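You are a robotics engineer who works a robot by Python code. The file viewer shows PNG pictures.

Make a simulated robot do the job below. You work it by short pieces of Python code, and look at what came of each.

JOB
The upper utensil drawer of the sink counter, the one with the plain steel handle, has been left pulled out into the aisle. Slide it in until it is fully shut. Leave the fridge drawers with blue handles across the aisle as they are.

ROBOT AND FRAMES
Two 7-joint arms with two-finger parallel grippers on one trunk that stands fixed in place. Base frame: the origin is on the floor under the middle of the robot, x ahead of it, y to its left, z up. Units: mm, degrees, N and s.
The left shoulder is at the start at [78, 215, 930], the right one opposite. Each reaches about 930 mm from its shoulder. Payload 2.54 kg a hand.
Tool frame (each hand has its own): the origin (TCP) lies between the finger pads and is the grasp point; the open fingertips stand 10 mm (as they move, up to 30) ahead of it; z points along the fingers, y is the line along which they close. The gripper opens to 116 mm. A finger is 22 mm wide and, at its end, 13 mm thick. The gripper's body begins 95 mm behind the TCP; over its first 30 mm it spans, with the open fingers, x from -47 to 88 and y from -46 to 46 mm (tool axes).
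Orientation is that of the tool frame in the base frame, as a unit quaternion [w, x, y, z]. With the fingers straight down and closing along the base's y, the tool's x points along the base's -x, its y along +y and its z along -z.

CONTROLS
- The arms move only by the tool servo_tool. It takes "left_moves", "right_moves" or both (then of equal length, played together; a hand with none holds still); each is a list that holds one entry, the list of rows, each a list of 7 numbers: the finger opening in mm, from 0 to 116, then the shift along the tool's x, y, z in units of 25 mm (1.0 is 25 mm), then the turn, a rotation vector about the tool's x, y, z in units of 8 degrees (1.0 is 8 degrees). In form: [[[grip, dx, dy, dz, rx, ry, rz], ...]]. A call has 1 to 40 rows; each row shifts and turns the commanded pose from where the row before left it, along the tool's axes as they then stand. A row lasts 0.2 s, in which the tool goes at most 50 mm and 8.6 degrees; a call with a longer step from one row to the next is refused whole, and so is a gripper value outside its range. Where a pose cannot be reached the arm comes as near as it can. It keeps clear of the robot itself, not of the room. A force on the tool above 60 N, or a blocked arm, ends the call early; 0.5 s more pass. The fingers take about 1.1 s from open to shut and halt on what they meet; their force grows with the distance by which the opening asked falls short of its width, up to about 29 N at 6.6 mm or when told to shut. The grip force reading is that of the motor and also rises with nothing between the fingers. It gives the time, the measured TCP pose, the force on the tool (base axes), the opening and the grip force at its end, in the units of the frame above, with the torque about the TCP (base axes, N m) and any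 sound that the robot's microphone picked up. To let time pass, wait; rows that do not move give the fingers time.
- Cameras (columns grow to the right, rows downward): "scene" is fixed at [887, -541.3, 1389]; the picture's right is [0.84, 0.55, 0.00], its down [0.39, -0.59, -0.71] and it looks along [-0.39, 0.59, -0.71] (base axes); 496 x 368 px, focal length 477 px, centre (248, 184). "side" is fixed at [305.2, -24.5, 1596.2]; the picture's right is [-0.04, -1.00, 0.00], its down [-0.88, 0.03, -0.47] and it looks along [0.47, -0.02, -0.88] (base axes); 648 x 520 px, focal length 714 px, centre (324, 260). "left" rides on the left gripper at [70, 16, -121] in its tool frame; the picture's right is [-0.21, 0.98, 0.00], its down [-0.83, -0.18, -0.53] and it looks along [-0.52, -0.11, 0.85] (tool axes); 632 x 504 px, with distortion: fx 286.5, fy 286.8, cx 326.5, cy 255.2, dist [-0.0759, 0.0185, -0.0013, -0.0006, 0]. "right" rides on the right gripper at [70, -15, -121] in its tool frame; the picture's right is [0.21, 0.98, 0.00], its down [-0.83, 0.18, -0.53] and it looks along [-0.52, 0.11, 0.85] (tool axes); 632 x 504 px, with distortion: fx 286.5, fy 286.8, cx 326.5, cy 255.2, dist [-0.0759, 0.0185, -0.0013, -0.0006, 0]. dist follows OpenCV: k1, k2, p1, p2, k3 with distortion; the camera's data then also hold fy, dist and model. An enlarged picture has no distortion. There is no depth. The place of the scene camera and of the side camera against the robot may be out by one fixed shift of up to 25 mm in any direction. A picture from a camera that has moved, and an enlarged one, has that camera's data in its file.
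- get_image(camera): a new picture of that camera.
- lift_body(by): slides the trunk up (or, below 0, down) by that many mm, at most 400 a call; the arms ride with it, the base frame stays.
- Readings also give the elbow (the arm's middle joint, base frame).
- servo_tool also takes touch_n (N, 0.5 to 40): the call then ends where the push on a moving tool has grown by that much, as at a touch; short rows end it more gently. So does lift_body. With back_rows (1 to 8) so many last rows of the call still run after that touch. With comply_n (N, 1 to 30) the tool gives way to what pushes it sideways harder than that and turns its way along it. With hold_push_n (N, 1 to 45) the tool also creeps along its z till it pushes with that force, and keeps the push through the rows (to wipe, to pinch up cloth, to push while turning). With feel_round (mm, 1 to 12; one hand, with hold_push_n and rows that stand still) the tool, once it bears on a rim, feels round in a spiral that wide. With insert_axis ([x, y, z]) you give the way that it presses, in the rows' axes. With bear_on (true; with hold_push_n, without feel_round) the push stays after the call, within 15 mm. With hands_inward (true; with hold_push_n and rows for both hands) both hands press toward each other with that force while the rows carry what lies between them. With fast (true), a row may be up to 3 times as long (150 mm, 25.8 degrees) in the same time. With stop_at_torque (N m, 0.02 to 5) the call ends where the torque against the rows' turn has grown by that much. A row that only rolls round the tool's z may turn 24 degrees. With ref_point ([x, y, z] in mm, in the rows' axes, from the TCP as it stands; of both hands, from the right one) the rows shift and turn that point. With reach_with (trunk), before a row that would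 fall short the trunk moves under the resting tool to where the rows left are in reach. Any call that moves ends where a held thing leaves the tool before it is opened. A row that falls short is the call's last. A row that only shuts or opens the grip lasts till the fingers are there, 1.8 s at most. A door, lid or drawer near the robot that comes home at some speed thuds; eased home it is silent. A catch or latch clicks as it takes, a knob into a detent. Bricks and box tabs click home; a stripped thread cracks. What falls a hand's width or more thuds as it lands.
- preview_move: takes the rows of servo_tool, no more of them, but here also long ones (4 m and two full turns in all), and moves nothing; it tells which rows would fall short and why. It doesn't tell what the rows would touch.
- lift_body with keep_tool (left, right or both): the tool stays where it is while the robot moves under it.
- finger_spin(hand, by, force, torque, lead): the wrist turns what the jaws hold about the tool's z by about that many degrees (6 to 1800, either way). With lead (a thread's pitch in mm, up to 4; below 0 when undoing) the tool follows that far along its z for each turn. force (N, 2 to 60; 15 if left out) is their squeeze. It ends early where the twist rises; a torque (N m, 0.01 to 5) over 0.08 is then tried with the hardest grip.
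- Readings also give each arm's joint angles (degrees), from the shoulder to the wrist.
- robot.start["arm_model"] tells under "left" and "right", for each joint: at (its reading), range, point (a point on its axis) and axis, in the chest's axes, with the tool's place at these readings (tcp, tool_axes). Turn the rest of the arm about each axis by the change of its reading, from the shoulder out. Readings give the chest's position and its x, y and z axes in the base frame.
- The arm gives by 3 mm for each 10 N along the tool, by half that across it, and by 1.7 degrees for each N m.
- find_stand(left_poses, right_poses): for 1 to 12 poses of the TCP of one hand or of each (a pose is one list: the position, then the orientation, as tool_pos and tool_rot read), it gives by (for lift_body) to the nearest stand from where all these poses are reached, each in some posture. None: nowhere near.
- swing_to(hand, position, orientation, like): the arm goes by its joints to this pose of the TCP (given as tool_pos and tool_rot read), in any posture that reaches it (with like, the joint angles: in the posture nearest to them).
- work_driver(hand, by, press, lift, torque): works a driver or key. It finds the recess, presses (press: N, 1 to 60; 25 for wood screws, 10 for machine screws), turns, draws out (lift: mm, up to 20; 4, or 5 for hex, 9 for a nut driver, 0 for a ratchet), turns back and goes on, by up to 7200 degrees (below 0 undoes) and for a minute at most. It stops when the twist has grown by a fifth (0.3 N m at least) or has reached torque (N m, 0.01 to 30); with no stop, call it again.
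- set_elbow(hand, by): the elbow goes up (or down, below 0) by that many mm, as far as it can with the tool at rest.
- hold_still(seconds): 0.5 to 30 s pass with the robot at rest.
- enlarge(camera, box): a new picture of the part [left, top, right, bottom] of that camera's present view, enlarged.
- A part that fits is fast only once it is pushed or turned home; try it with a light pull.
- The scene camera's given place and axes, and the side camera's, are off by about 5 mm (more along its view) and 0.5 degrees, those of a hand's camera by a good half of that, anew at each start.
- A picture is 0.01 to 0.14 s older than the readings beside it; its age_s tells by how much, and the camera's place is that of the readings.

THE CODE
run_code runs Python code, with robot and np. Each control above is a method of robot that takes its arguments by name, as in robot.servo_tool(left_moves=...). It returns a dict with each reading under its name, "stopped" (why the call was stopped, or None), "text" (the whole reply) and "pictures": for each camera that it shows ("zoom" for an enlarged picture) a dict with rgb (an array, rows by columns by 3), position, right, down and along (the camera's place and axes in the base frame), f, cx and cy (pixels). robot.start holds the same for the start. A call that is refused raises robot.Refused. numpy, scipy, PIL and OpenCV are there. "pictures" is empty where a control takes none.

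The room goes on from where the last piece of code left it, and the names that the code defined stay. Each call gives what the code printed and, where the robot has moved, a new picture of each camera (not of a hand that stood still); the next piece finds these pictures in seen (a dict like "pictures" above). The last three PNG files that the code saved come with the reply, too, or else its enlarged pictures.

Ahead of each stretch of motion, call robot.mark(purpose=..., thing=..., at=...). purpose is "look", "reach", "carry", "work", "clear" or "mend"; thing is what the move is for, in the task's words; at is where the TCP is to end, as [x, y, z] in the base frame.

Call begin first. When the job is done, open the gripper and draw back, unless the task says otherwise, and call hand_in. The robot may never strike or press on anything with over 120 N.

Request:
begin()

```text
The code runs in /workdir/runs/start0.
time: 0.0
left_tool_pos: [527.2, 156.9, 972.2]
left_tool_rot: [0.0, 0.001, 1.0, 0.0]
left_wrist_force: [-1.1, -0.7, -0.4]
left_torque: [0.02, 0.02, -0.01]
left_gripper_width: 115.8
left_grasp_force: 0.2
left_joint angles: [114.7, 35.5, -79.5, 86.1, -69.9, 115.2, -123.0]
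left_elbow: [345.0, 400.3, 1055.6]
right_tool_pos: [384.0, -288.8, 957.2]
right_tool_rot: [0.0, 0.0, 1.0, 0.0]
right_wrist_force: [0.8, 0.4, 0.1]
right_torque: [0.01, -0.02, 0.0]
right_gripper_width: 116.1
right_grasp_force: 0.0
right_joint angles: [-5.0, 126.6, 33.7, 113.6, -45.9, 95.8, -141.1]
right_elbow: [112.4, -490.9, 1144.8]
trunk travel left (down, up): [-167.0, 122.0]
chest position: [47.3, -0.5, 928.5]
chest axes: [[1.0, -0.0002, 0.0], [0.0002, 1.0, 0.0], [0.0, 0.0, 1.0]]
at 0 s; pictures: scene, right, left, side
```

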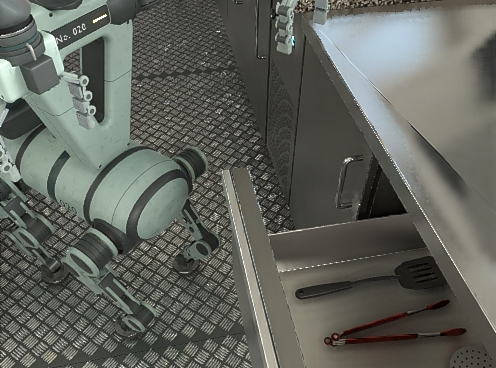

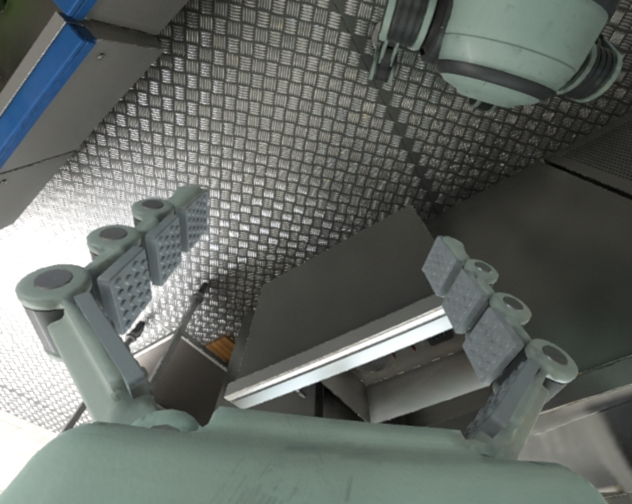

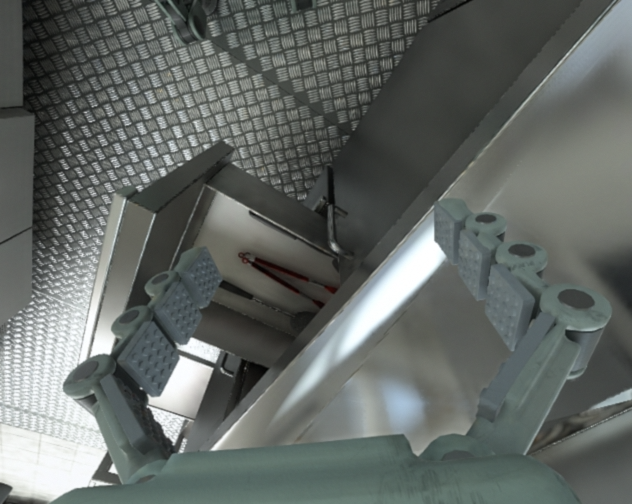

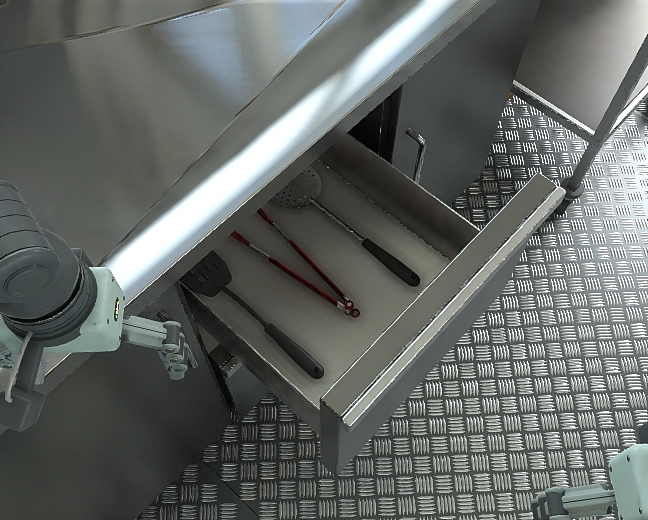

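```python
from PIL import Image
import cv2
S=robot.start
print(S.keys())
for k,p in S['pictures'].items():
    print(k,{a:b for a,b in p.items() if a!='rgb'})
    Image.fromarray(p['rgb']).resize((p['rgb'].shape[1]*2,p['rgb'].shape[0]*2),Image.LANCZOS).save(f's_{k}.png')
print(S['arm_model'])
```

```text
dict_keys(['stopped', 'text', 'time', 'left_tool_pos', 'left_tool_rot', 'left_wrist_force', 'left_torque', 'left_gripper_width', 'left_grasp_force', 'left_joint angles', 'left_elbow', 'right_tool_pos', 'right_tool_rot', 'right_wrist_force', 'right_torque', 'right_gripper_width', 'right_grasp_force', 'right_joint angles', 'right_elbow', 'trunk travel left (down, up)', 'chest position', 'chest axes', 'pictures', 'arm_model'])
scene {'position': array([ 887. , -541.3, 1389. ]), 'right': array([0.8358, 0.549 , 0.    ]), 'down': array([ 0.3886, -0.5916, -0.7064]), 'along': array([-0.3878,  0.5904, -0.7079]), 'f': 477.3, 'cx': 248.0, 'cy': 184.0, 'age_s': 0.08}
right {'position': array([ 314.9, -304.8, 1079.8]), 'right': array([-2.131e-01,  9.771e-01, -2.000e-04]), 'down': array([0.8249, 0.18  , 0.5359]), 'along': array([ 0.5236,  0.114 , -0.8443]), 'f': 286.5, 'cx': 326.5, 'cy': 255.2, 'fy': 286.8, 'dist': array([-0.0759,  0.0185, -0.0013, -0.0006,  0.    ]), 'model': 'radial', 'age_s': 0.022}
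left {'position': array([ 457.2,  172.6, 1095.4]), 'right': array([2.152e-01, 9.765e-01, 6.000e-04]), 'down': array([ 0.8254, -0.1822,  0.5344]), 'along': array([ 0.5219, -0.1145, -0.8453]), 'f': 286.5, 'cx': 326.5, 'cy': 255.2, 'fy': 286.8, 'dist': array([-0.0759,  0.0185, -0.0013, -0.0006,  0.    ]), 'model': 'radial', 'age_s': 0.043}
side {'position': array([ 305.2,  -24.5, 1596.2]), 'right': array([-0.0355, -0.9994,  0.    ]), 'down': array([-0.8826,  0.0314, -0.4691]), 'along': array([ 0.4688, -0.0167, -0.8831]), 'f': 714.3, 'cx': 324.0, 'cy': 260.0, 'age_s': 0.103}
{'left': {'at': [114.65, 35.47, -79.51, 86.05, -69.93, 115.16, -122.96], 'range': [[-66.0, 170.0], [-23.0, 147.0], [-147.0, 147.0], [2.0, 144.0], [-164.0, 164.0], [-115.0, 115.0], [-172.0, 172.0]], 'point': [[30.0, 150.6, 0.0], [30.0, 215.0, 0.0], [107.7, 275.9, 35.7], [297.9, 402.1, 127.0], [365.7, 332.2, 179.5], [479.5, 156.7, 278.0], [479.6, 156.7, 223.0]], 'axis': [[0.0, -1.0, 0.0], [-0.4171, 0.0, 0.9088], [-0.7402, -0.5803, -0.3397], [0.5062, -0.1483, -0.8496], [-0.4926, 0.7589, -0.4259], [0.8387, 0.5447, 0.0006], [-0.001, 0.0003, 1.0]], 'slides': [False, False, False, False, False, False, False], 'tcp': [479.8, 156.7, 43.0], 'tool_axes': [[-1.0, -0.0008, -0.001], [-0.0008, 1.0, -0.0003], [0.001, -0.0003, -1.0]]}, 'right': {'at': [-5.05, 126.55, 33.66, 113.64, -45.93, 95.8, -141.09], 'range': [[-66.0, 170.0], [-23.0, 147.0], [-147.0, 147.0], [2.0, 144.0], [-164.0, 164.0], [-115.0, 115.0], [-172.0, 172.0]], 'point': [[30.0, -150.6, 0.0], [30.0, -215.0, 0.0], [35.5, -299.3, 62.3], [65.7, -489.6, 215.0], [157.9, -433.7, 239.9], [336.9, -289.3, 263.3], [336.9, -289.3, 208.3]], 'axis': [[0.0, -1.0, 0.0], [-0.9961, 0.0, 0.0879], [0.0524, -0.8033, 0.5932], [-0.4933, 0.4957, 0.7148], [0.7744, 0.6245, 0.1013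], [-0.6277, 0.7784, 0.0], [0.0003, 0.0001, -1.0]], 'slides': [False, False, False, False, False, False, False], 'tcp': [337.0, -289.3, 28.3], 'tool_axes': [[-1.0, 0.0005, -0.0003], [0.0005, 1.0, 0.0001], [0.0003, 0.0001, -1.0]]}}
at 0 s; pictures: s_right.png, s_left.png, s_side.png
```

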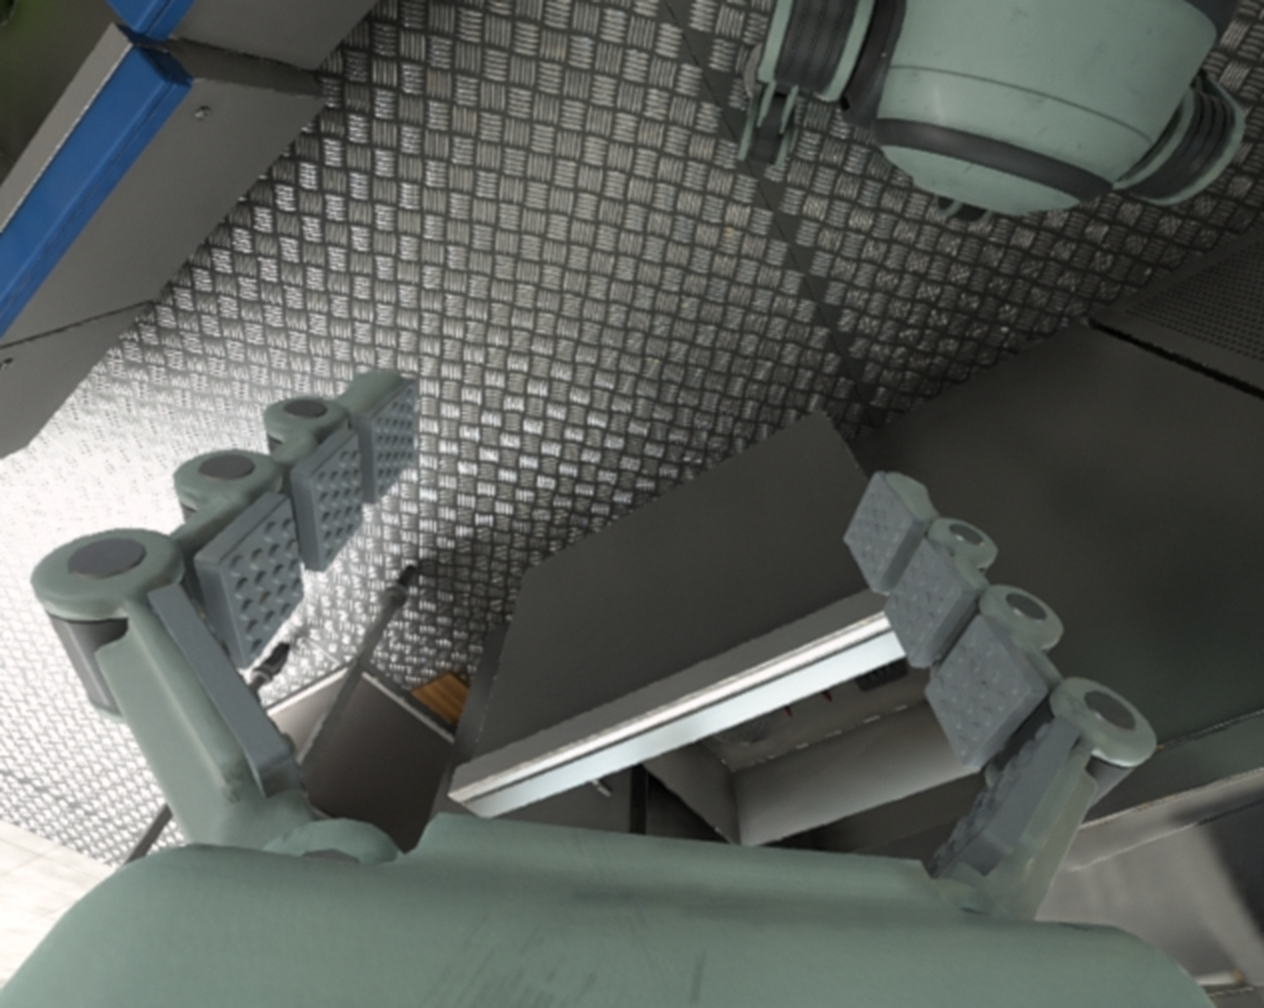

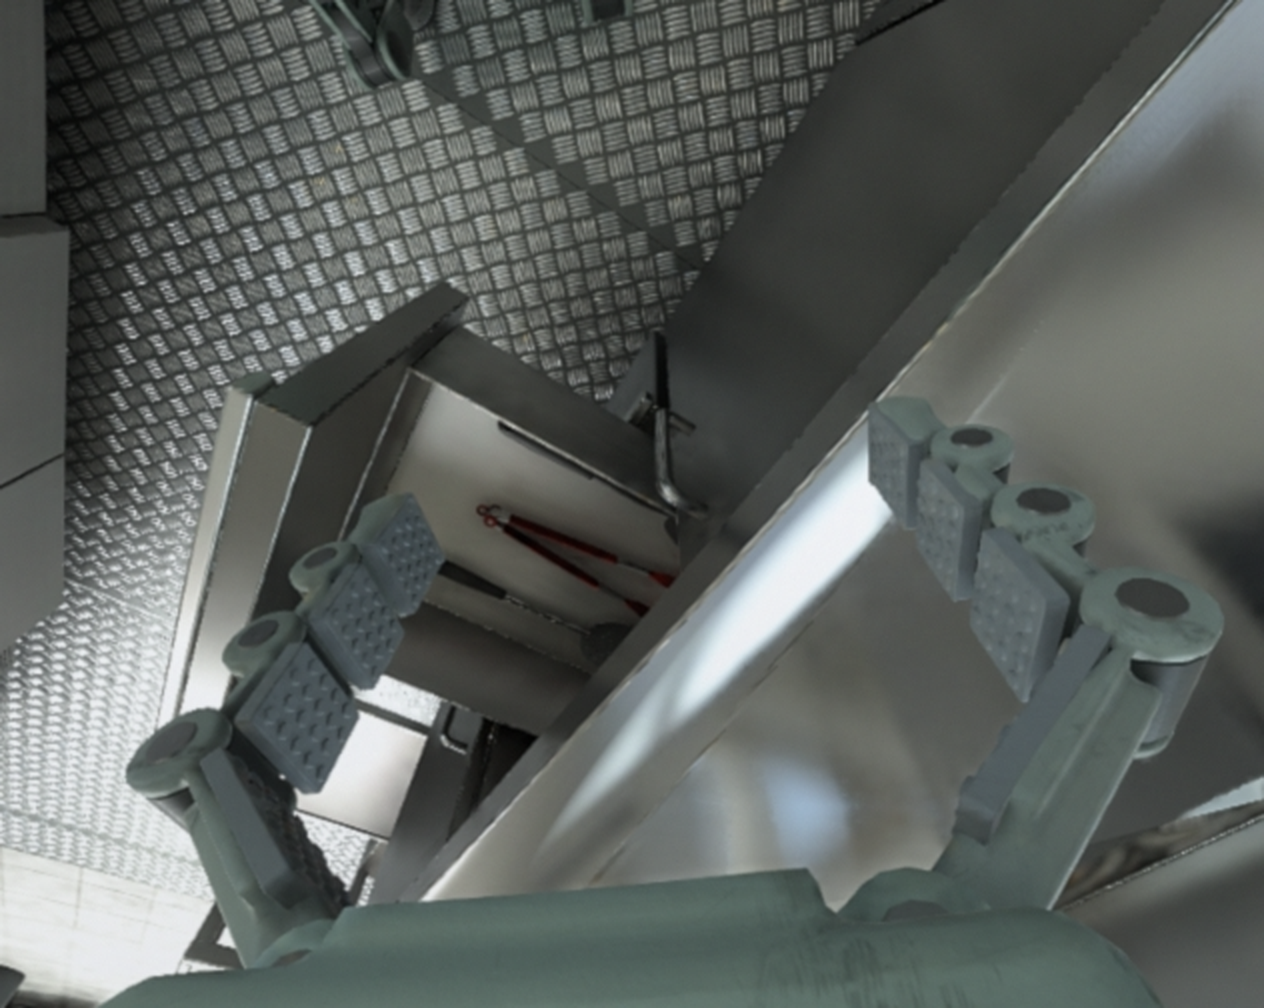

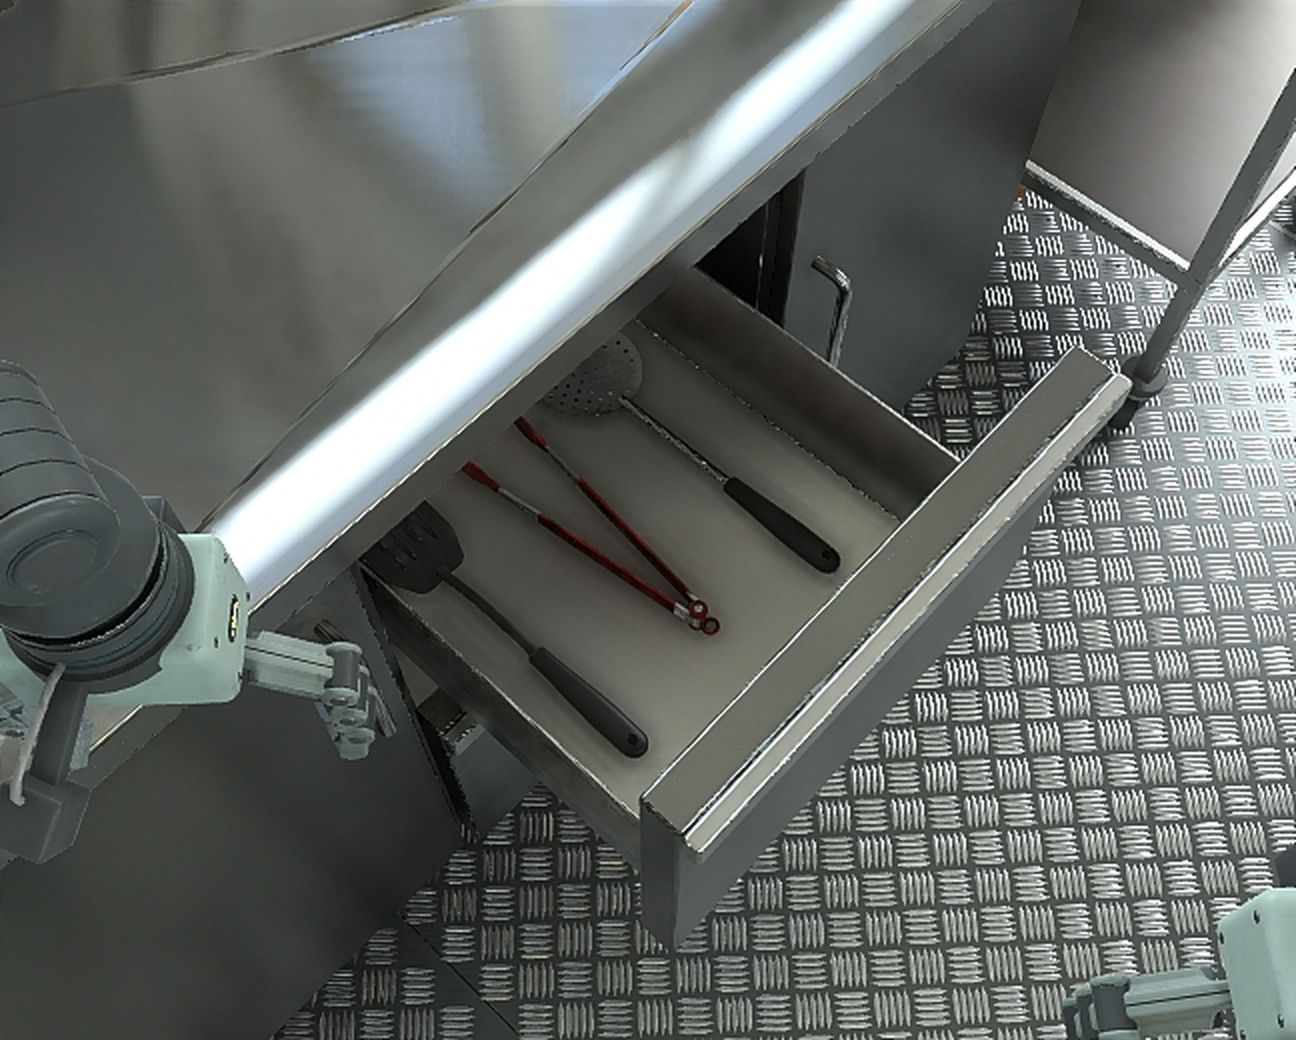

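```python
Z={}
def zoom(cam,box,name):
    r=robot.enlarge(camera=cam,box=box)
    p=r['pictures']['zoom']; Z[name]=p
    print(name,p['rgb'].shape,{a:b for a,b in p.items() if a!='rgb'})
    return p
zoom('side',[290,370,410,490],'a')
zoom('side',[480,150,600,270],'b')
zoom('scene',[190,140,330,280],'c')
```

```text
a (520, 648, 3) {'position': array([ 305.2,  -24.5, 1596.2]), 'right': array([-0.0355, -0.9994,  0.    ]), 'down': array([-0.8826,  0.0314, -0.4691]), 'along': array([ 0.4688, -0.0167, -0.8831]), 'f': 3095.5, 'cx': 211.3, 'cy': -476.7, 'age_s': 0.103}
b (520, 648, 3) {'position': array([ 305.2,  -24.5, 1596.2]), 'right': array([-0.0355, -0.9994,  0.    ]), 'down': array([-0.8826,  0.0314, -0.4691]), 'along': array([ 0.4688, -0.0167, -0.8831]), 'f': 3095.5, 'cx': -612.0, 'cy': 476.7, 'age_s': 0.103}
c (368, 496, 3) {'position': array([ 887. , -541.3, 1389. ]), 'right': array([0.8358, 0.549 , 0.    ]), 'down': array([ 0.3886, -0.5916, -0.7064]), 'along': array([-0.3878,  0.5904, -0.7079]), 'f': 1254.7, 'cx': 216.5, 'cy': 115.7, 'age_s': 0.08}
at 0 s; pictures: 002_zoom.png, 003_zoom.png, 004_zoom.png
```

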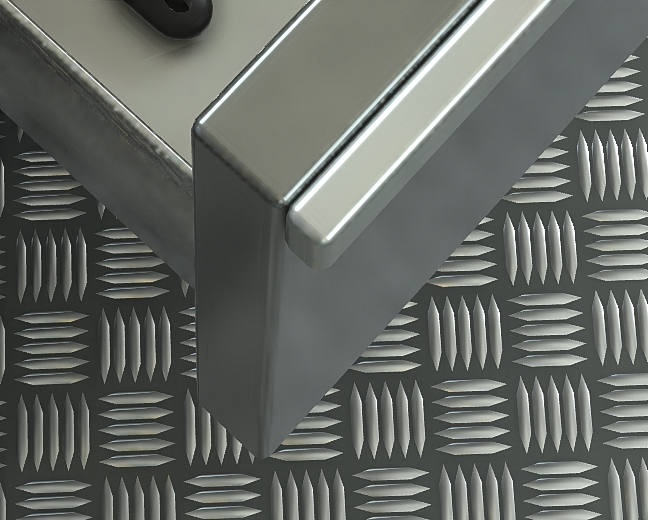

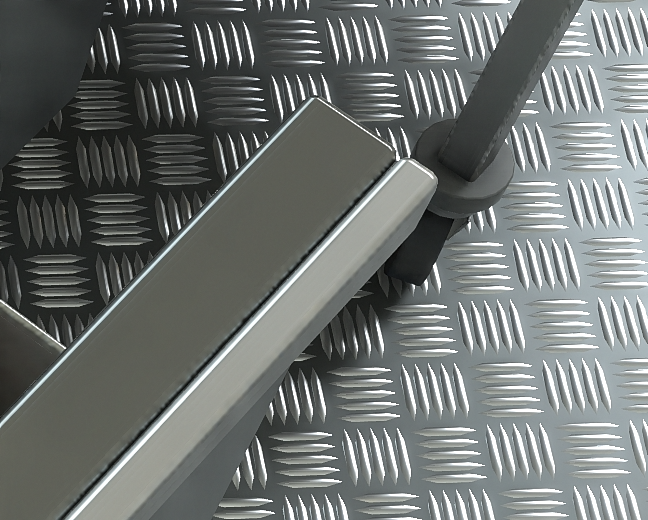

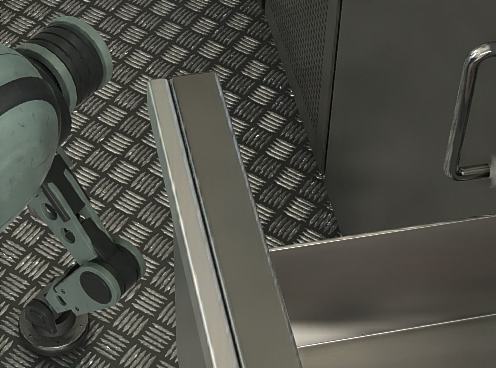

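View /workdir/runs/start0/s_scene.png

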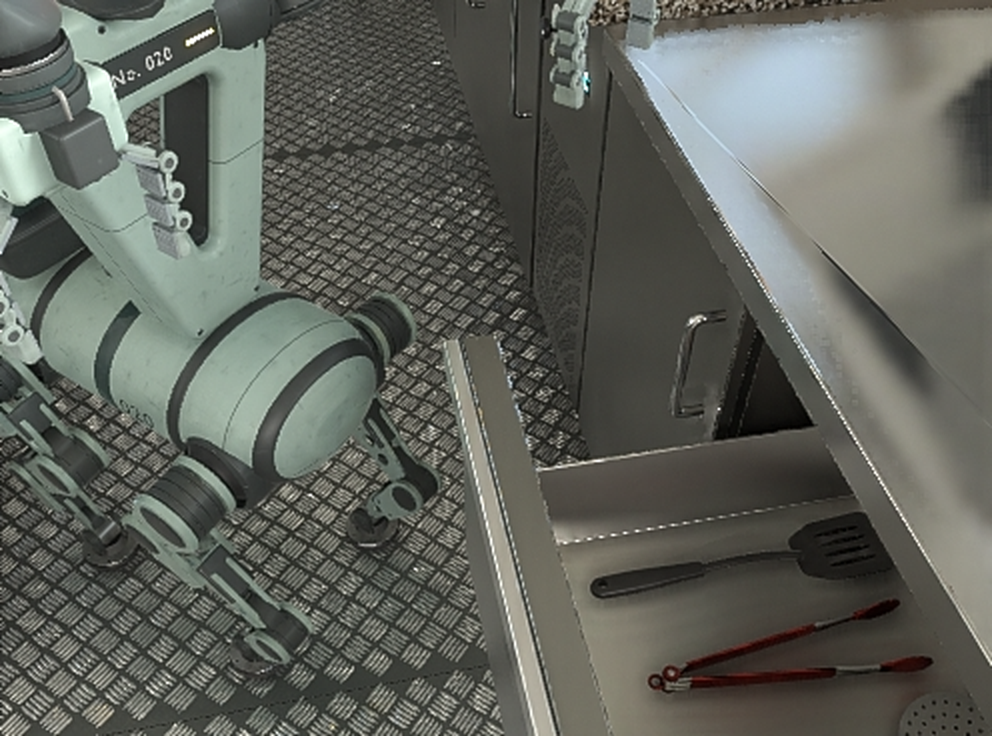

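```python
zoom('left',[90,120,270,264],'d')
zoom('right',[200,270,380,414],'e')
zoom('right',[340,190,520,334],'f')
```

```text
d (504, 632, 3) {'position': array([ 457.2,  172.6, 1095.4]), 'right': array([2.152e-01, 9.765e-01, 6.000e-04]), 'down': array([ 0.8254, -0.1822,  0.5344]), 'along': array([ 0.5219, -0.1145, -0.8453]), 'f': 935.6, 'cx': 816.9, 'cy': 469.4, 'age_s': 0.043}
e (504, 632, 3) {'position': array([ 314.9, -304.8, 1079.8]), 'right': array([-2.131e-01,  9.771e-01, -2.000e-04]), 'down': array([0.8249, 0.18  , 0.5359]), 'along': array([ 0.5236,  0.114 , -0.8443]), 'f': 962.5, 'cx': 443.9, 'cy': -49.7, 'age_s': 0.022}
f (504, 632, 3) {'position': array([ 314.9, -304.8, 1079.8]), 'right': array([-2.131e-01,  9.771e-01, -2.000e-04]), 'down': array([0.8249, 0.18  , 0.5359]), 'along': array([ 0.5236,  0.114 , -0.8443]), 'f': 963.4, 'cx': -45.5, 'cy': 227.2, 'age_s': 0.022}
at 0 s; pictures: 005_zoom.png, 006_zoom.png, 007_zoom.png
```

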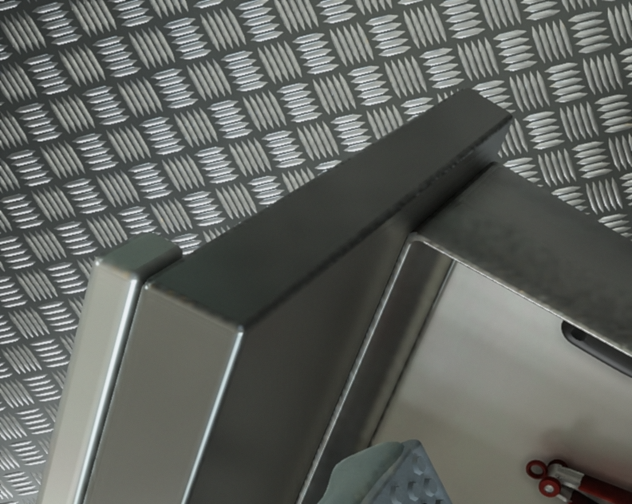

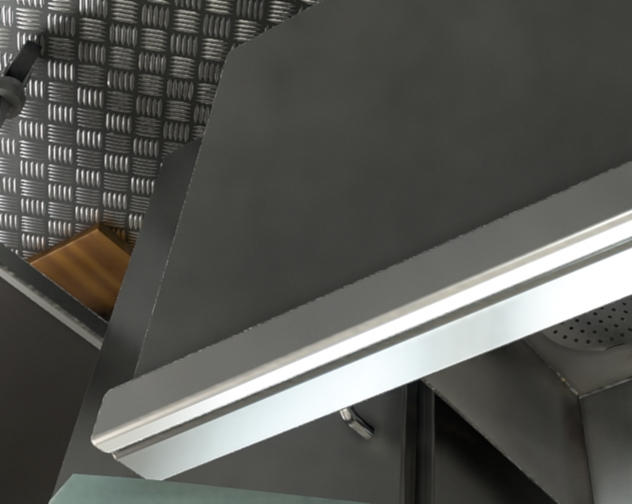

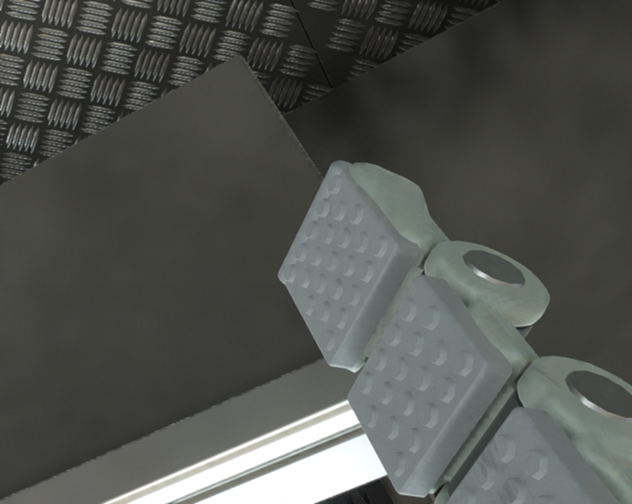

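```python
np.set_printoptions(precision=1,suppress=True)
def ray(p,uv):
    u,v=uv
    if 'dist' in p:
        K=np.array([[p['f'],0,p['cx']],[0,p['fy'],p['cy']],[0,0,1]])
        x,y=cv2.undistortPoints(np.array([[[u,v]]],float),K,np.array(p['dist']))[0,0]
    else:
        x=(u-p['cx'])/p['f']; y=(v-p['cy'])/p['f']
    d=np.array(p['along'])+x*np.array(p['right'])+y*np.array(p['down'])
    return np.array(p['position'],float),d/np.linalg.norm(d)
def tri(obs):
    A=np.zeros((3,3));b=np.zeros(3);rs=[]
    for p,uv in obs:
        o,d=ray(p,uv);M=np.eye(3)-np.outer(d,d);A+=M;b+=M@o;rs.append((o,M))
    X=np.linalg.solve(A,b)
    return X,np.array([np.linalg.norm(M@(X-o)) for o,M in rs])
def onz(p,uv,z):
    o,d=ray(p,uv);return o+d*(z-o[2])/d[2]
def proj(p,X):
    v=np.array(X,float)-p['position'];c=np.array([v@p['right'],v@p['down'],v@p['along']])
    if 'dist' in p:
        K=np.array([[p['f'],0,p['cx']],[0,p['fy'],p['cy']],[0,0,1]])
        return cv2.projectPoints(c[None],np.zeros(3),np.zeros(3),K,np.array(p['dist']))[0][0,0]
    return np.array([p['cx']+p['f']*c[0]/c[2],p['cy']+p['f']*c[1]/c[2]])
P={}
for n,obs in dict(A=[('a',(197,127)),('c',(214,71)),('d',(241,329))],B=[('a',(283,203)),('c',(170,78)),('d',(148,286))],C=[('a',(265,459)),('d',(467,88)),('f',(240,55))],D=[('b',(315,96)),('e',(160,481))],E=[('a',(325,242)),('d',(98,262)),('c',(150,81))],F=[('b',(437,175)),('e',(92,440))],G=[('b',(396,155)),('e',(112,457))]).items():
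    X,r=tri([(Z[k],uv) for k,uv in obs]);P[n]=X;print(n,X,r)
sp=S['pictures']
zoom('side',[140,240,300,430],'g')
zoom('side',[320,60,460,200],'h')
zoom('scene',[310,120,450,260],'i')
```

```text
A [542.6 -30.5 816.2] [1.3 6.  6.7]
B [522.2 -51.6 816.1] [1.  5.3 5.7]
C [520.9 -59.9 471.6] [9.9 5.5 5.2]
D [ 860.5 -340.8  790.2] [3.8 3.8]
E [512.1 -61.6 816.2] [0.9 6.1 6.1]
F [ 831.8 -376.7  787.5] [5.6 5.6]
G [ 837.3 -364.3  791.7] [6.3 6.3]
g (520, 648, 3) {'position': array([ 305.2,  -24.5, 1596.2]), 'right': array([-0., -1.,  0.]), 'down': array([-0.9,  0. , -0.5]), 'along': array([ 0.5, -0. , -0.9]), 'f': 1955.0, 'cx': 608.6, 'cy': 54.7, 'age_s': 0.103}
h (520, 648, 3) {'position': array([ 305.2,  -24.5, 1596.2]), 'right': array([-0., -1.,  0.]), 'down': array([-0.9,  0. , -0.5]), 'along': array([ 0.5, -0. , -0.9]), 'f': 2653.3, 'cx': 78.9, 'cy': 742.9, 'age_s': 0.103}
i (368, 496, 3) {'position': array([ 887. , -541.3, 1389. ]), 'right': array([0.8, 0.5, 0. ]), 'down': array([ 0.4, -0.6, -0.7]), 'along': array([-0.4,  0.6, -0.7]), 'f': 1254.7, 'cx': -99.0, 'cy': 168.2, 'age_s': 0.08}
at 0 s; pictures: 008_zoom.png, 009_zoom.png, 010_zoom.png
```

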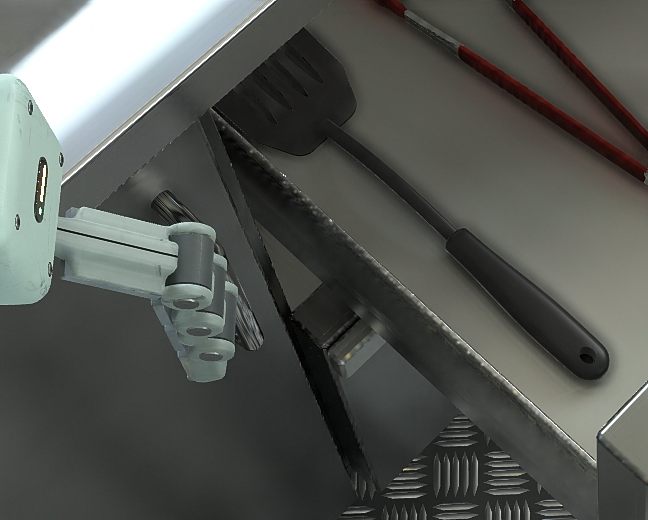

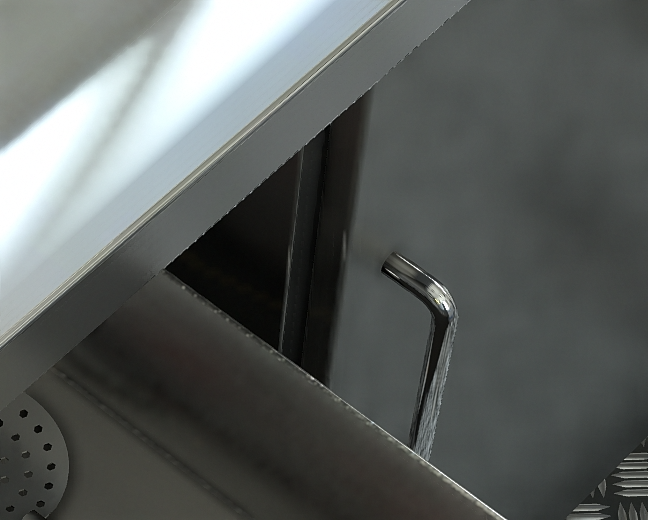

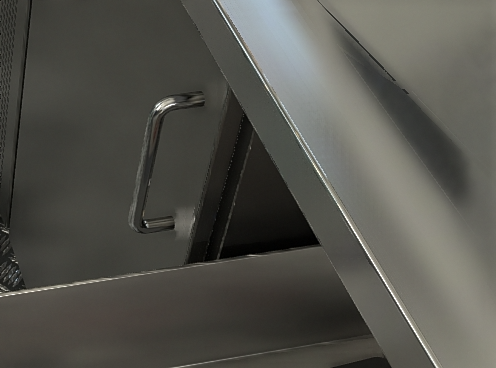

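```python
from scipy.optimize import least_squares
from scipy.spatial.transform import Rotation as Rot
camof=dict(a='side',b='side',c='scene',d='left',e='right',f='right',g='side',h='side',i='scene',side='side',scene='scene',left='left',right='right')
for k in sp: Z[k]=sp[k]
cams=['side','scene','left','right']
def adj(p,cam,x):
    i=cams.index(cam);q=dict(p)
    dp=x[3+6*i:6+6*i]+(x[:3] if i<2 else 0);R=Rot.from_rotvec(np.radians(x[6+6*i:9+6*i]))
    q['position']=p['position']+dp
    for a in('right','down','along'): q[a]=R.apply(p[a])
    return q
obs=dict(A=[('a',(195,126)),('c',(215,71)),('d',(243,329))],B=[('a',(283,205)),('c',(170,78)),('d',(146,285))],C=[('a',(265,461)),('d',(467,87)),('f',(240,55))],
 D=[('b',(315,95)),('e',(160,481))],E=[('a',(325,244)),('d',(96,261)),('c',(150,80))],F=[('b',(439,175)),('e',(90,440))],G=[('b',(397,155)),('e',(111,457))],
 H=[('e',(230,48))],I=[('d',(514,117)),('a',(198,402))])
def model(m):
    x0,y0,th,W,zt,zb,T,Hd,e=m
    n=np.array([np.cos(np.radians(th)),np.sin(np.radians(th)),0]);t=np.array([n[1],-n[0],0]);o=np.array([x0,y0,0]);z=np.array([0,0,1.])
    return dict(B=o+zt*z,A=o+zt*z+T*n,C=o+zb*z,D=o+zt*z+T*n+W*t,G=o+zt*z+W*t,E=o+zt*z-Hd*n+e*t,F=o+zt*z-Hd*n+(W-e)*t,H=o+zb*z+W*t,I=o+zb*z+T*n)
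def res(v):
    m=v[:9];x=v[9:];M=model(m);r=[]
    for n,ob in obs.items():
        for k,uv in ob:
            r+=list((proj(adj(Z[k],camof[k],x),M[n])-uv)/2.)
    r+=list(x[:3]/14)
    for i in range(4):
        s=1 if i<2 else .6
        r+=list(x[3+6*i:6+6*i]/(3.5*s))+list(x[6+6*i:9+6*i]/(.3*s))
    return np.array(r)
sol=least_squares(res,np.r_[522,-52,45,450,810,470,30,15,2,np.zeros(27)])
m=sol.x[:9];cx_=sol.x[9:]
print(m,cx_[:3],cx_[3:].reshape(4,6),sol.cost)
print(np.sqrt(np.diag(np.linalg.inv(sol.jac.T@sol.jac)))[:12])
print(model(m))
ZA={k:adj(Z[k],camof[k],cx_) for k in Z}
n=np.array([np.cos(np.radians(m[2])),np.sin(np.radians(m[2])),0]);t=np.array([n[1],-n[0],0]);o=np.array([m[0],m[1],0])
loc=lambda X:np.array([(X-o)@n,(X-o)@t,X[2]])
zoom('left',[280,130,460,274],'j')
zoom('right',[452,300,632,444],'k')
zoom('left',[170,300,350,444],'l')
```

```text
[518.1 -64.2  45.  425.8 806.4 476.4  31.1  14.5  -0.4] [ -5.7 -13.8  -2. ] [[-0.   0.9  0.9 -0.   0.  -0.1]
 [-0.3 -1.7 -1.  -0.2 -0.   0.1]
 [-0.8 -0.2 -0.8 -0.  -0.1 -0.1]
 [ 0.9  0.5  0.8  0.1 -0.1  0.1]] 15.259493408868973
[2.  2.2 0.2 2.7 2.5 4.6 0.4 0.4 0.4 3.8 4.  4.5]
{'B': array([518.1, -64.2, 806.4]), 'A': array([540.1, -42.3, 806.4]), 'C': array([518.1, -64.2, 476.4]), 'D': array([ 841. , -343.5,  806.4]), 'G': array([ 819. , -365.5,  806.4]), 'E': array([507.5, -74.2, 806.4]), 'F': array([ 809.1, -376.1,  806.4]), 'H': array([ 819. , -365.5,  476.4]), 'I': array([540.1, -42.3, 476.4])}
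j (504, 632, 3) {'position': array([ 457.2,  172.6, 1095.4]), 'right': array([0.2, 1. , 0. ]), 'down': array([ 0.8, -0.2,  0.5]), 'along': array([ 0.5, -0.1, -0.8]), 'f': 977.8, 'cx': 161.8, 'cy': 438.8, 'age_s': 0.043}
k (504, 632, 3) {'position': array([ 314.9, -304.8, 1079.8]), 'right': array([-0.2,  1. , -0. ]), 'down': array([0.8, 0.2, 0.5]), 'along': array([ 0.5,  0.1, -0.8]), 'f': 883.8, 'cx': -394.1, 'cy': -135.8, 'age_s': 0.022}
l (504, 632, 3) {'position': array([ 457.2,  172.6, 1095.4]), 'right': array([0.2, 1. , 0. ]), 'down': array([ 0.8, -0.2,  0.5]), 'along': array([ 0.5, -0.1, -0.8]), 'f': 937.7, 'cx': 545.5, 'cy': -146.8, 'age_s': 0.043}
at 0 s; pictures: 011_zoom.png, 012_zoom.png, 013_zoom.png
```

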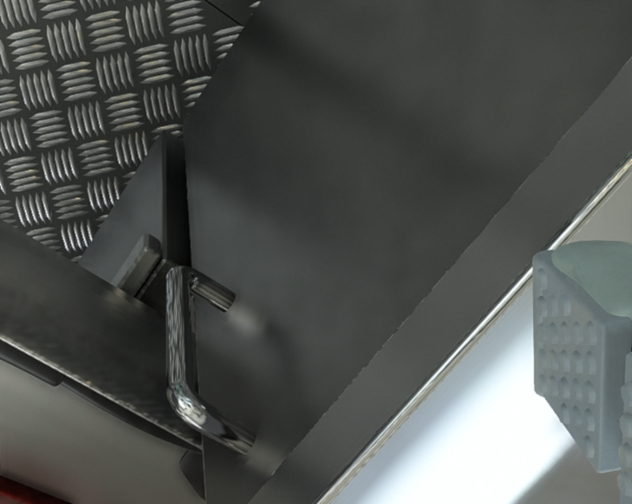

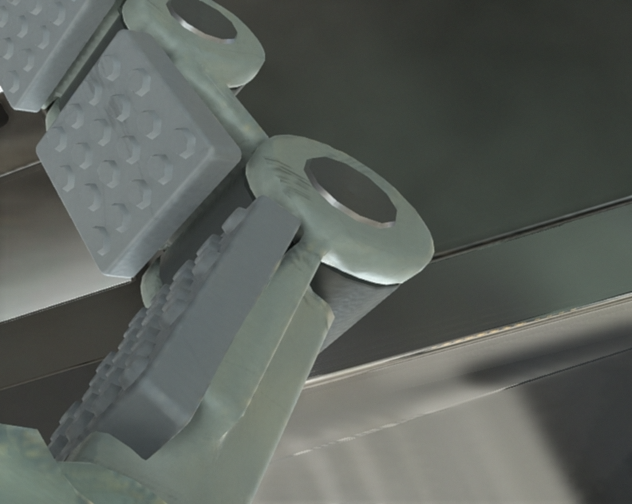

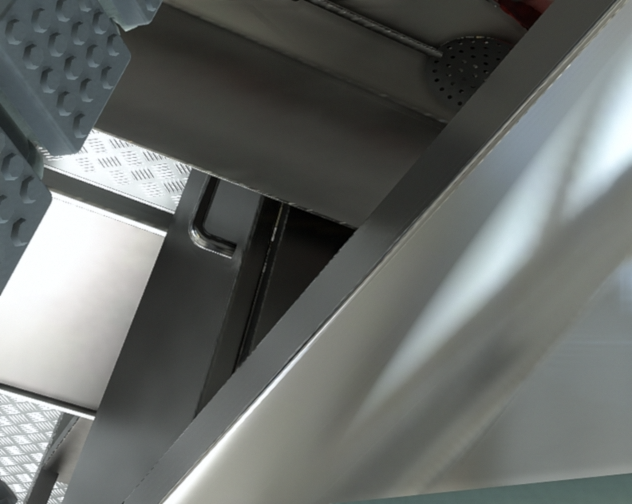

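```python
def line_nz(obs):
    A=[];b=[]
    for k,uv in obs:
        o_,d=ray(ZA[k],uv);p=loc(o_)[[0,2]];dd=np.array([d@n,d[2]]);dd/=np.linalg.norm(dd);nn=np.array([-dd[1],dd[0]]);A.append(nn);b.append(nn@p)
    A=np.array(A);b=np.array(b);x=np.linalg.lstsq(A,b,rcond=None)[0];return x,A@x-b
print('counter top edge',line_nz([('g',(170,88)),('h',(200,172)),('i',(325,180)),('j',(450,355)),('k',(500,328)),('l',(400,240))]))
print('counter low edge',line_nz([('g',(150,160)),('h',(270,178)),('i',(285,180)),('j',(440,280)),('k',(550,230)),('l',(356,230))]))
for nm,ob in dict(handleL_top=[('i',(203,99)),('j',(250,445)),('g',(160,198))],handleL_bot=[('i',(174,224)),('j',(232,301))],handleR_top=[('h',(388,262)),('l',(234,250))],lowhandle=[('g',(343,372)),('j',(160,255))],lowcorner=[('g',(380,490)),('j',(165,134))]).items():
    X,r=tri([(ZA[k],uv) for k,uv in ob]);print(nm,X,loc(X),r)
print('right tcp',loc(np.array(S['right_tool_pos'])),'left',loc(np.array(S['left_tool_pos'])), 'shoulder',loc(np.array([78,-215,930])),'elbow',loc(np.array(S['right_elbow'])))
# fridge across the aisle
for uv in [(163,50),(80,150),(14,224)]: print('floor line',loc(onz(ZA['right'],uv,0)),loc(onz(ZA['right'],uv,130)))
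for uv in [(33,115),(32,300)]: print('floor line L',loc(onz(ZA['left'],uv,0)),loc(onz(ZA['left'],uv,130)))
print(line_nz([('right',(163,50)),('right',(80,150)),('left',(33,115)),('left',(32,300))]))
zoom('right',[0,0,300,240],'m')
```

```text
Traceback (most recent call last):
  File "code6", line 7, in <module>
    print('counter top edge',line_nz([('g',(170,88)),('h',(200,172)),('i',(325,180)),('j',(450,355)),('k',(500,328)),('l',(400,240))]))
                             ~~~~~~~^^^^^^^^^^^^^^^^^^^^^^^^^^^^^^^^^^^^^^^^^^^^^^^^^^^^^^^^^^^^^^^^^^^^^^^^^^^^^^^^^^^^^^^^^^^^^^^^^^
  File "code6", line 5, in line_nz
    o_,d=ray(ZA[k],uv);p=loc(o_)[[0,2]];dd=np.array([d@n,d[2]]);dd/=np.linalg.norm(dd);nn=np.array([-dd[1],dd[0]]);A.append(nn);b.append(nn@p)
             ~~^^^
KeyError: 'j'
at 0 s; pictures: none, as the robot has not moved
```

```python
camof.update(j='left',k='right',l='left',m='right')
ZA={k:adj(Z[k],camof[k],cx_) for k in Z}
print('counter top edge',line_nz([('g',(170,88)),('h',(200,172)),('i',(325,180)),('j',(450,355)),('k',(500,328)),('l',(400,240))]))
print('counter low edge',line_nz([('g',(150,160)),('h',(270,178)),('i',(285,180)),('j',(440,280)),('k',(550,230)),('l',(356,230))]))
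for nm,ob in dict(handleL_top=[('i',(203,99)),('j',(250,445)),('g',(160,198))],handleL_bot=[('i',(174,224)),('j',(232,301))],handleR_top=[('h',(388,262)),('l',(234,250))],lowhandle=[('g',(343,372)),('j',(160,255))],lowcorner=[('g',(380,490)),('j',(165,134))]).items():
    X,r=tri([(ZA[k],uv) for k,uv in ob]);print(nm,X,loc(X),r)
print('right tcp',loc(np.array(S['right_tool_pos'])),'left',loc(np.array(S['left_tool_pos'])), 'shoulder',loc(np.array([78,-215,930])),'elbow',loc(np.array(S['right_elbow'])))
for uv in [(163,50),(80,150),(14,224)]: print('floor line',loc(onz(ZA['right'],uv,0)),loc(onz(ZA['right'],uv,130)))
for uv in [(33,115),(32,300)]: print('floor line L',loc(onz(ZA['left'],uv,0)),loc(onz(ZA['left'],uv,130)))
print(line_nz([('right',(163,50)),('right',(80,150)),('left',(33,115)),('left',(32,300))]))
zoom('right',[0,0,300,240],'m')
```

```text
counter top edge (array([261.7, 846.4]), array([-0.1, -0. , -0.4, -0.4,  0.1,  0.9]))
counter low edge (array([258.9, 813.3]), array([-0. ,  0.7, -0.1, -1.6,  0. ,  1.1]))
handleL_top [681.9 160.6 746.4] [274.7 -43.3 746.4] [0.3 1.  0.9]
handleL_bot [681.3 161.7 603.6] [275.1 -44.5 603.6] [0.3 0.3]
handleR_top [1042.1 -204.8  643.6] [271.4 469.8 643.6] [1.7 1.7]
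lowhandle [705.6 113.5 435.6] [258.2   6.8 435.6] [6.5 6.5]
lowcorner [708.  119.9 137.2] [264.5   3.9 137.2] [0.4 0.4]
right tcp [-253.6   64.1  957.2] left [ 162.7 -150.   972.2] shoulder [-417.9 -204.4  930. ] elbow [-588.6   15.1 1144.8]
floor line [-663.   418.5    0. ] [-620.9  371.4  130. ]
floor line [-631.7  929.6    0. ] [-593.4  821.   130. ]
floor line [-620.2 1483.4    0. ] [-583.2 1308.1  130. ]
floor line L [-729.4  441.     0. ] [-628.1  363.6  130. ]
floor line L [-690.3 1474.6    0. ] [-593.7 1274.4  130. ]
(array([-602.2,  142.8]), array([ 13.9, -12.1,  12.6, -14.4]))
m (504, 632, 3) {'position': array([ 314.9, -304.8, 1079.8]), 'right': array([-0.2,  1. , -0. ]), 'down': array([0.8, 0.2, 0.5]), 'along': array([ 0.5,  0.1, -0.8]), 'f': 556.2, 'cx': 683.3, 'cy': 532.4, 'age_s': 0.022}
at 0 s; pictures: 014_zoom.png
```

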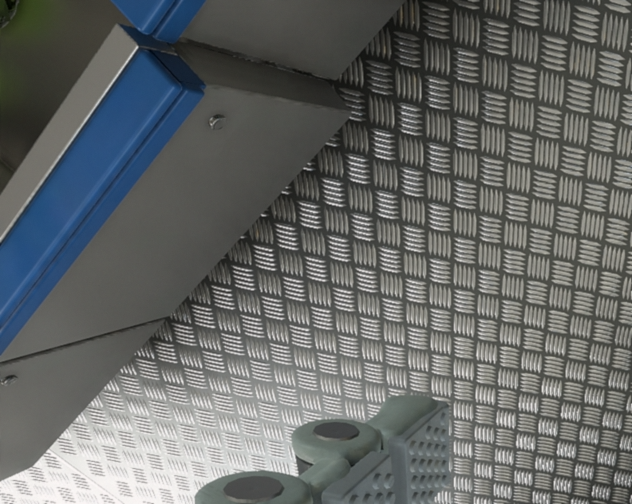

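```python
print('handle bottom',line_nz([('a',(320,270)),('e',(107,392)),('e',(400,267)),('f',(150,432))]))
X,r=tri([(ZA['right'],(163,50)),(ZA['left'],(33,115))]);print('fridge corner',loc(X),r)
def q2R(q): return Rot.from_quat([q[1],q[2],q[3],q[0]])
def R2q(R): x,y,z,w=R.as_quat(); return [w,x,y,z]
def rows_from(p0,R0,poses,grips):
    rows=[];p=np.array(p0,float);R=R0
    for (p1,R1),g in zip(poses,grips):
        d=R.inv().apply(p1-p)/25;rv=np.degrees((R.inv()*R1).as_rotvec())/8
        rows.append([float(g),*map(float,d),*map(float,rv)]);p=np.array(p1);R=R1
    return rows
up=np.array([0,0,1.])
W=lambda a,b,z:o+a*n+b*t+z*up
tilt=np.radians(35)
zt=np.cos(tilt)*n-np.sin(tilt)*up;yt=-t;xt=np.cross(yt,zt)
Rg=Rot.from_matrix(np.c_[xt,yt,zt])
p0=np.array(S['right_tool_pos']);R0=q2R(S['right_tool_rot'])
pg=W(-50,200,745)
rv=(R0.inv()*Rg).as_rotvec();print(np.degrees(np.linalg.norm(rv)),pg,R2q(Rg))
N=14
ss=[(1-np.cos(np.pi*(i+1)/N))/2 for i in range(N)]
poses=[(p0+(pg-p0)*s,R0*Rot.from_rotvec(rv*s)) for s in ss]
grips=[max(0,116-20*(i+1)) for i in range(N)]
rows=rows_from(p0,R0,poses,grips)
print(np.abs(np.array(rows)).max(0))
push=rows_from(pg,Rg,[(pg+n*d,Rg) for d in range(30,331,30)],[0]*11)
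r=robot.preview_move(right_moves=[rows+push]);print(r['text'])
r=robot.preview_move(right_moves=[rows]);print(r)
```

```text
handle bottom (array([-14.1, 778.5]), array([-0. , -0.4, -1.4,  1.8]))
fridge corner [-620.3  363.8  138. ] [5. 5.]
69.91500634857907 [ 624.1 -241.1  745. ] [np.float64(0.4266449096692681), np.float64(-0.3392364307565864), np.float64(0.8195772460378917), np.float64(0.17659530819865787)]
[96.   0.8  0.4  1.3  0.3  0.7  0.6]
right hand would fall short: row 10, 11, 12, 13, 22, 23, 24, 25 (row 10: joint 7 at its end (1 is at the shoulder); short by 25.0 mm and 6.0 degrees; another posture of the arm reaches the last pose; with reach_with the robot looks for a place from which the rows are in reach)
{'stopped': None, 'text': 'right hand would fall short: row 10, 11, 12, 13 (row 10: joint 7 at its end (1 is at the shoulder); short by 25.0 mm and 6.0 degrees; another posture of the arm reaches the last pose; with reach_with the robot looks for a place from which the rows are in reach)', 'right hand would fall short': 'row 10, 11, 12, 13 (row 10: joint 7 at its end (1 is at the shoulder); short by 25.0 mm and 6.0 degrees; another posture of the arm reaches the last pose; with reach_with the robot looks for a place from which the rows are in reach)', 'pictures': {}}
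at 0 s; pictures: scene, side
```

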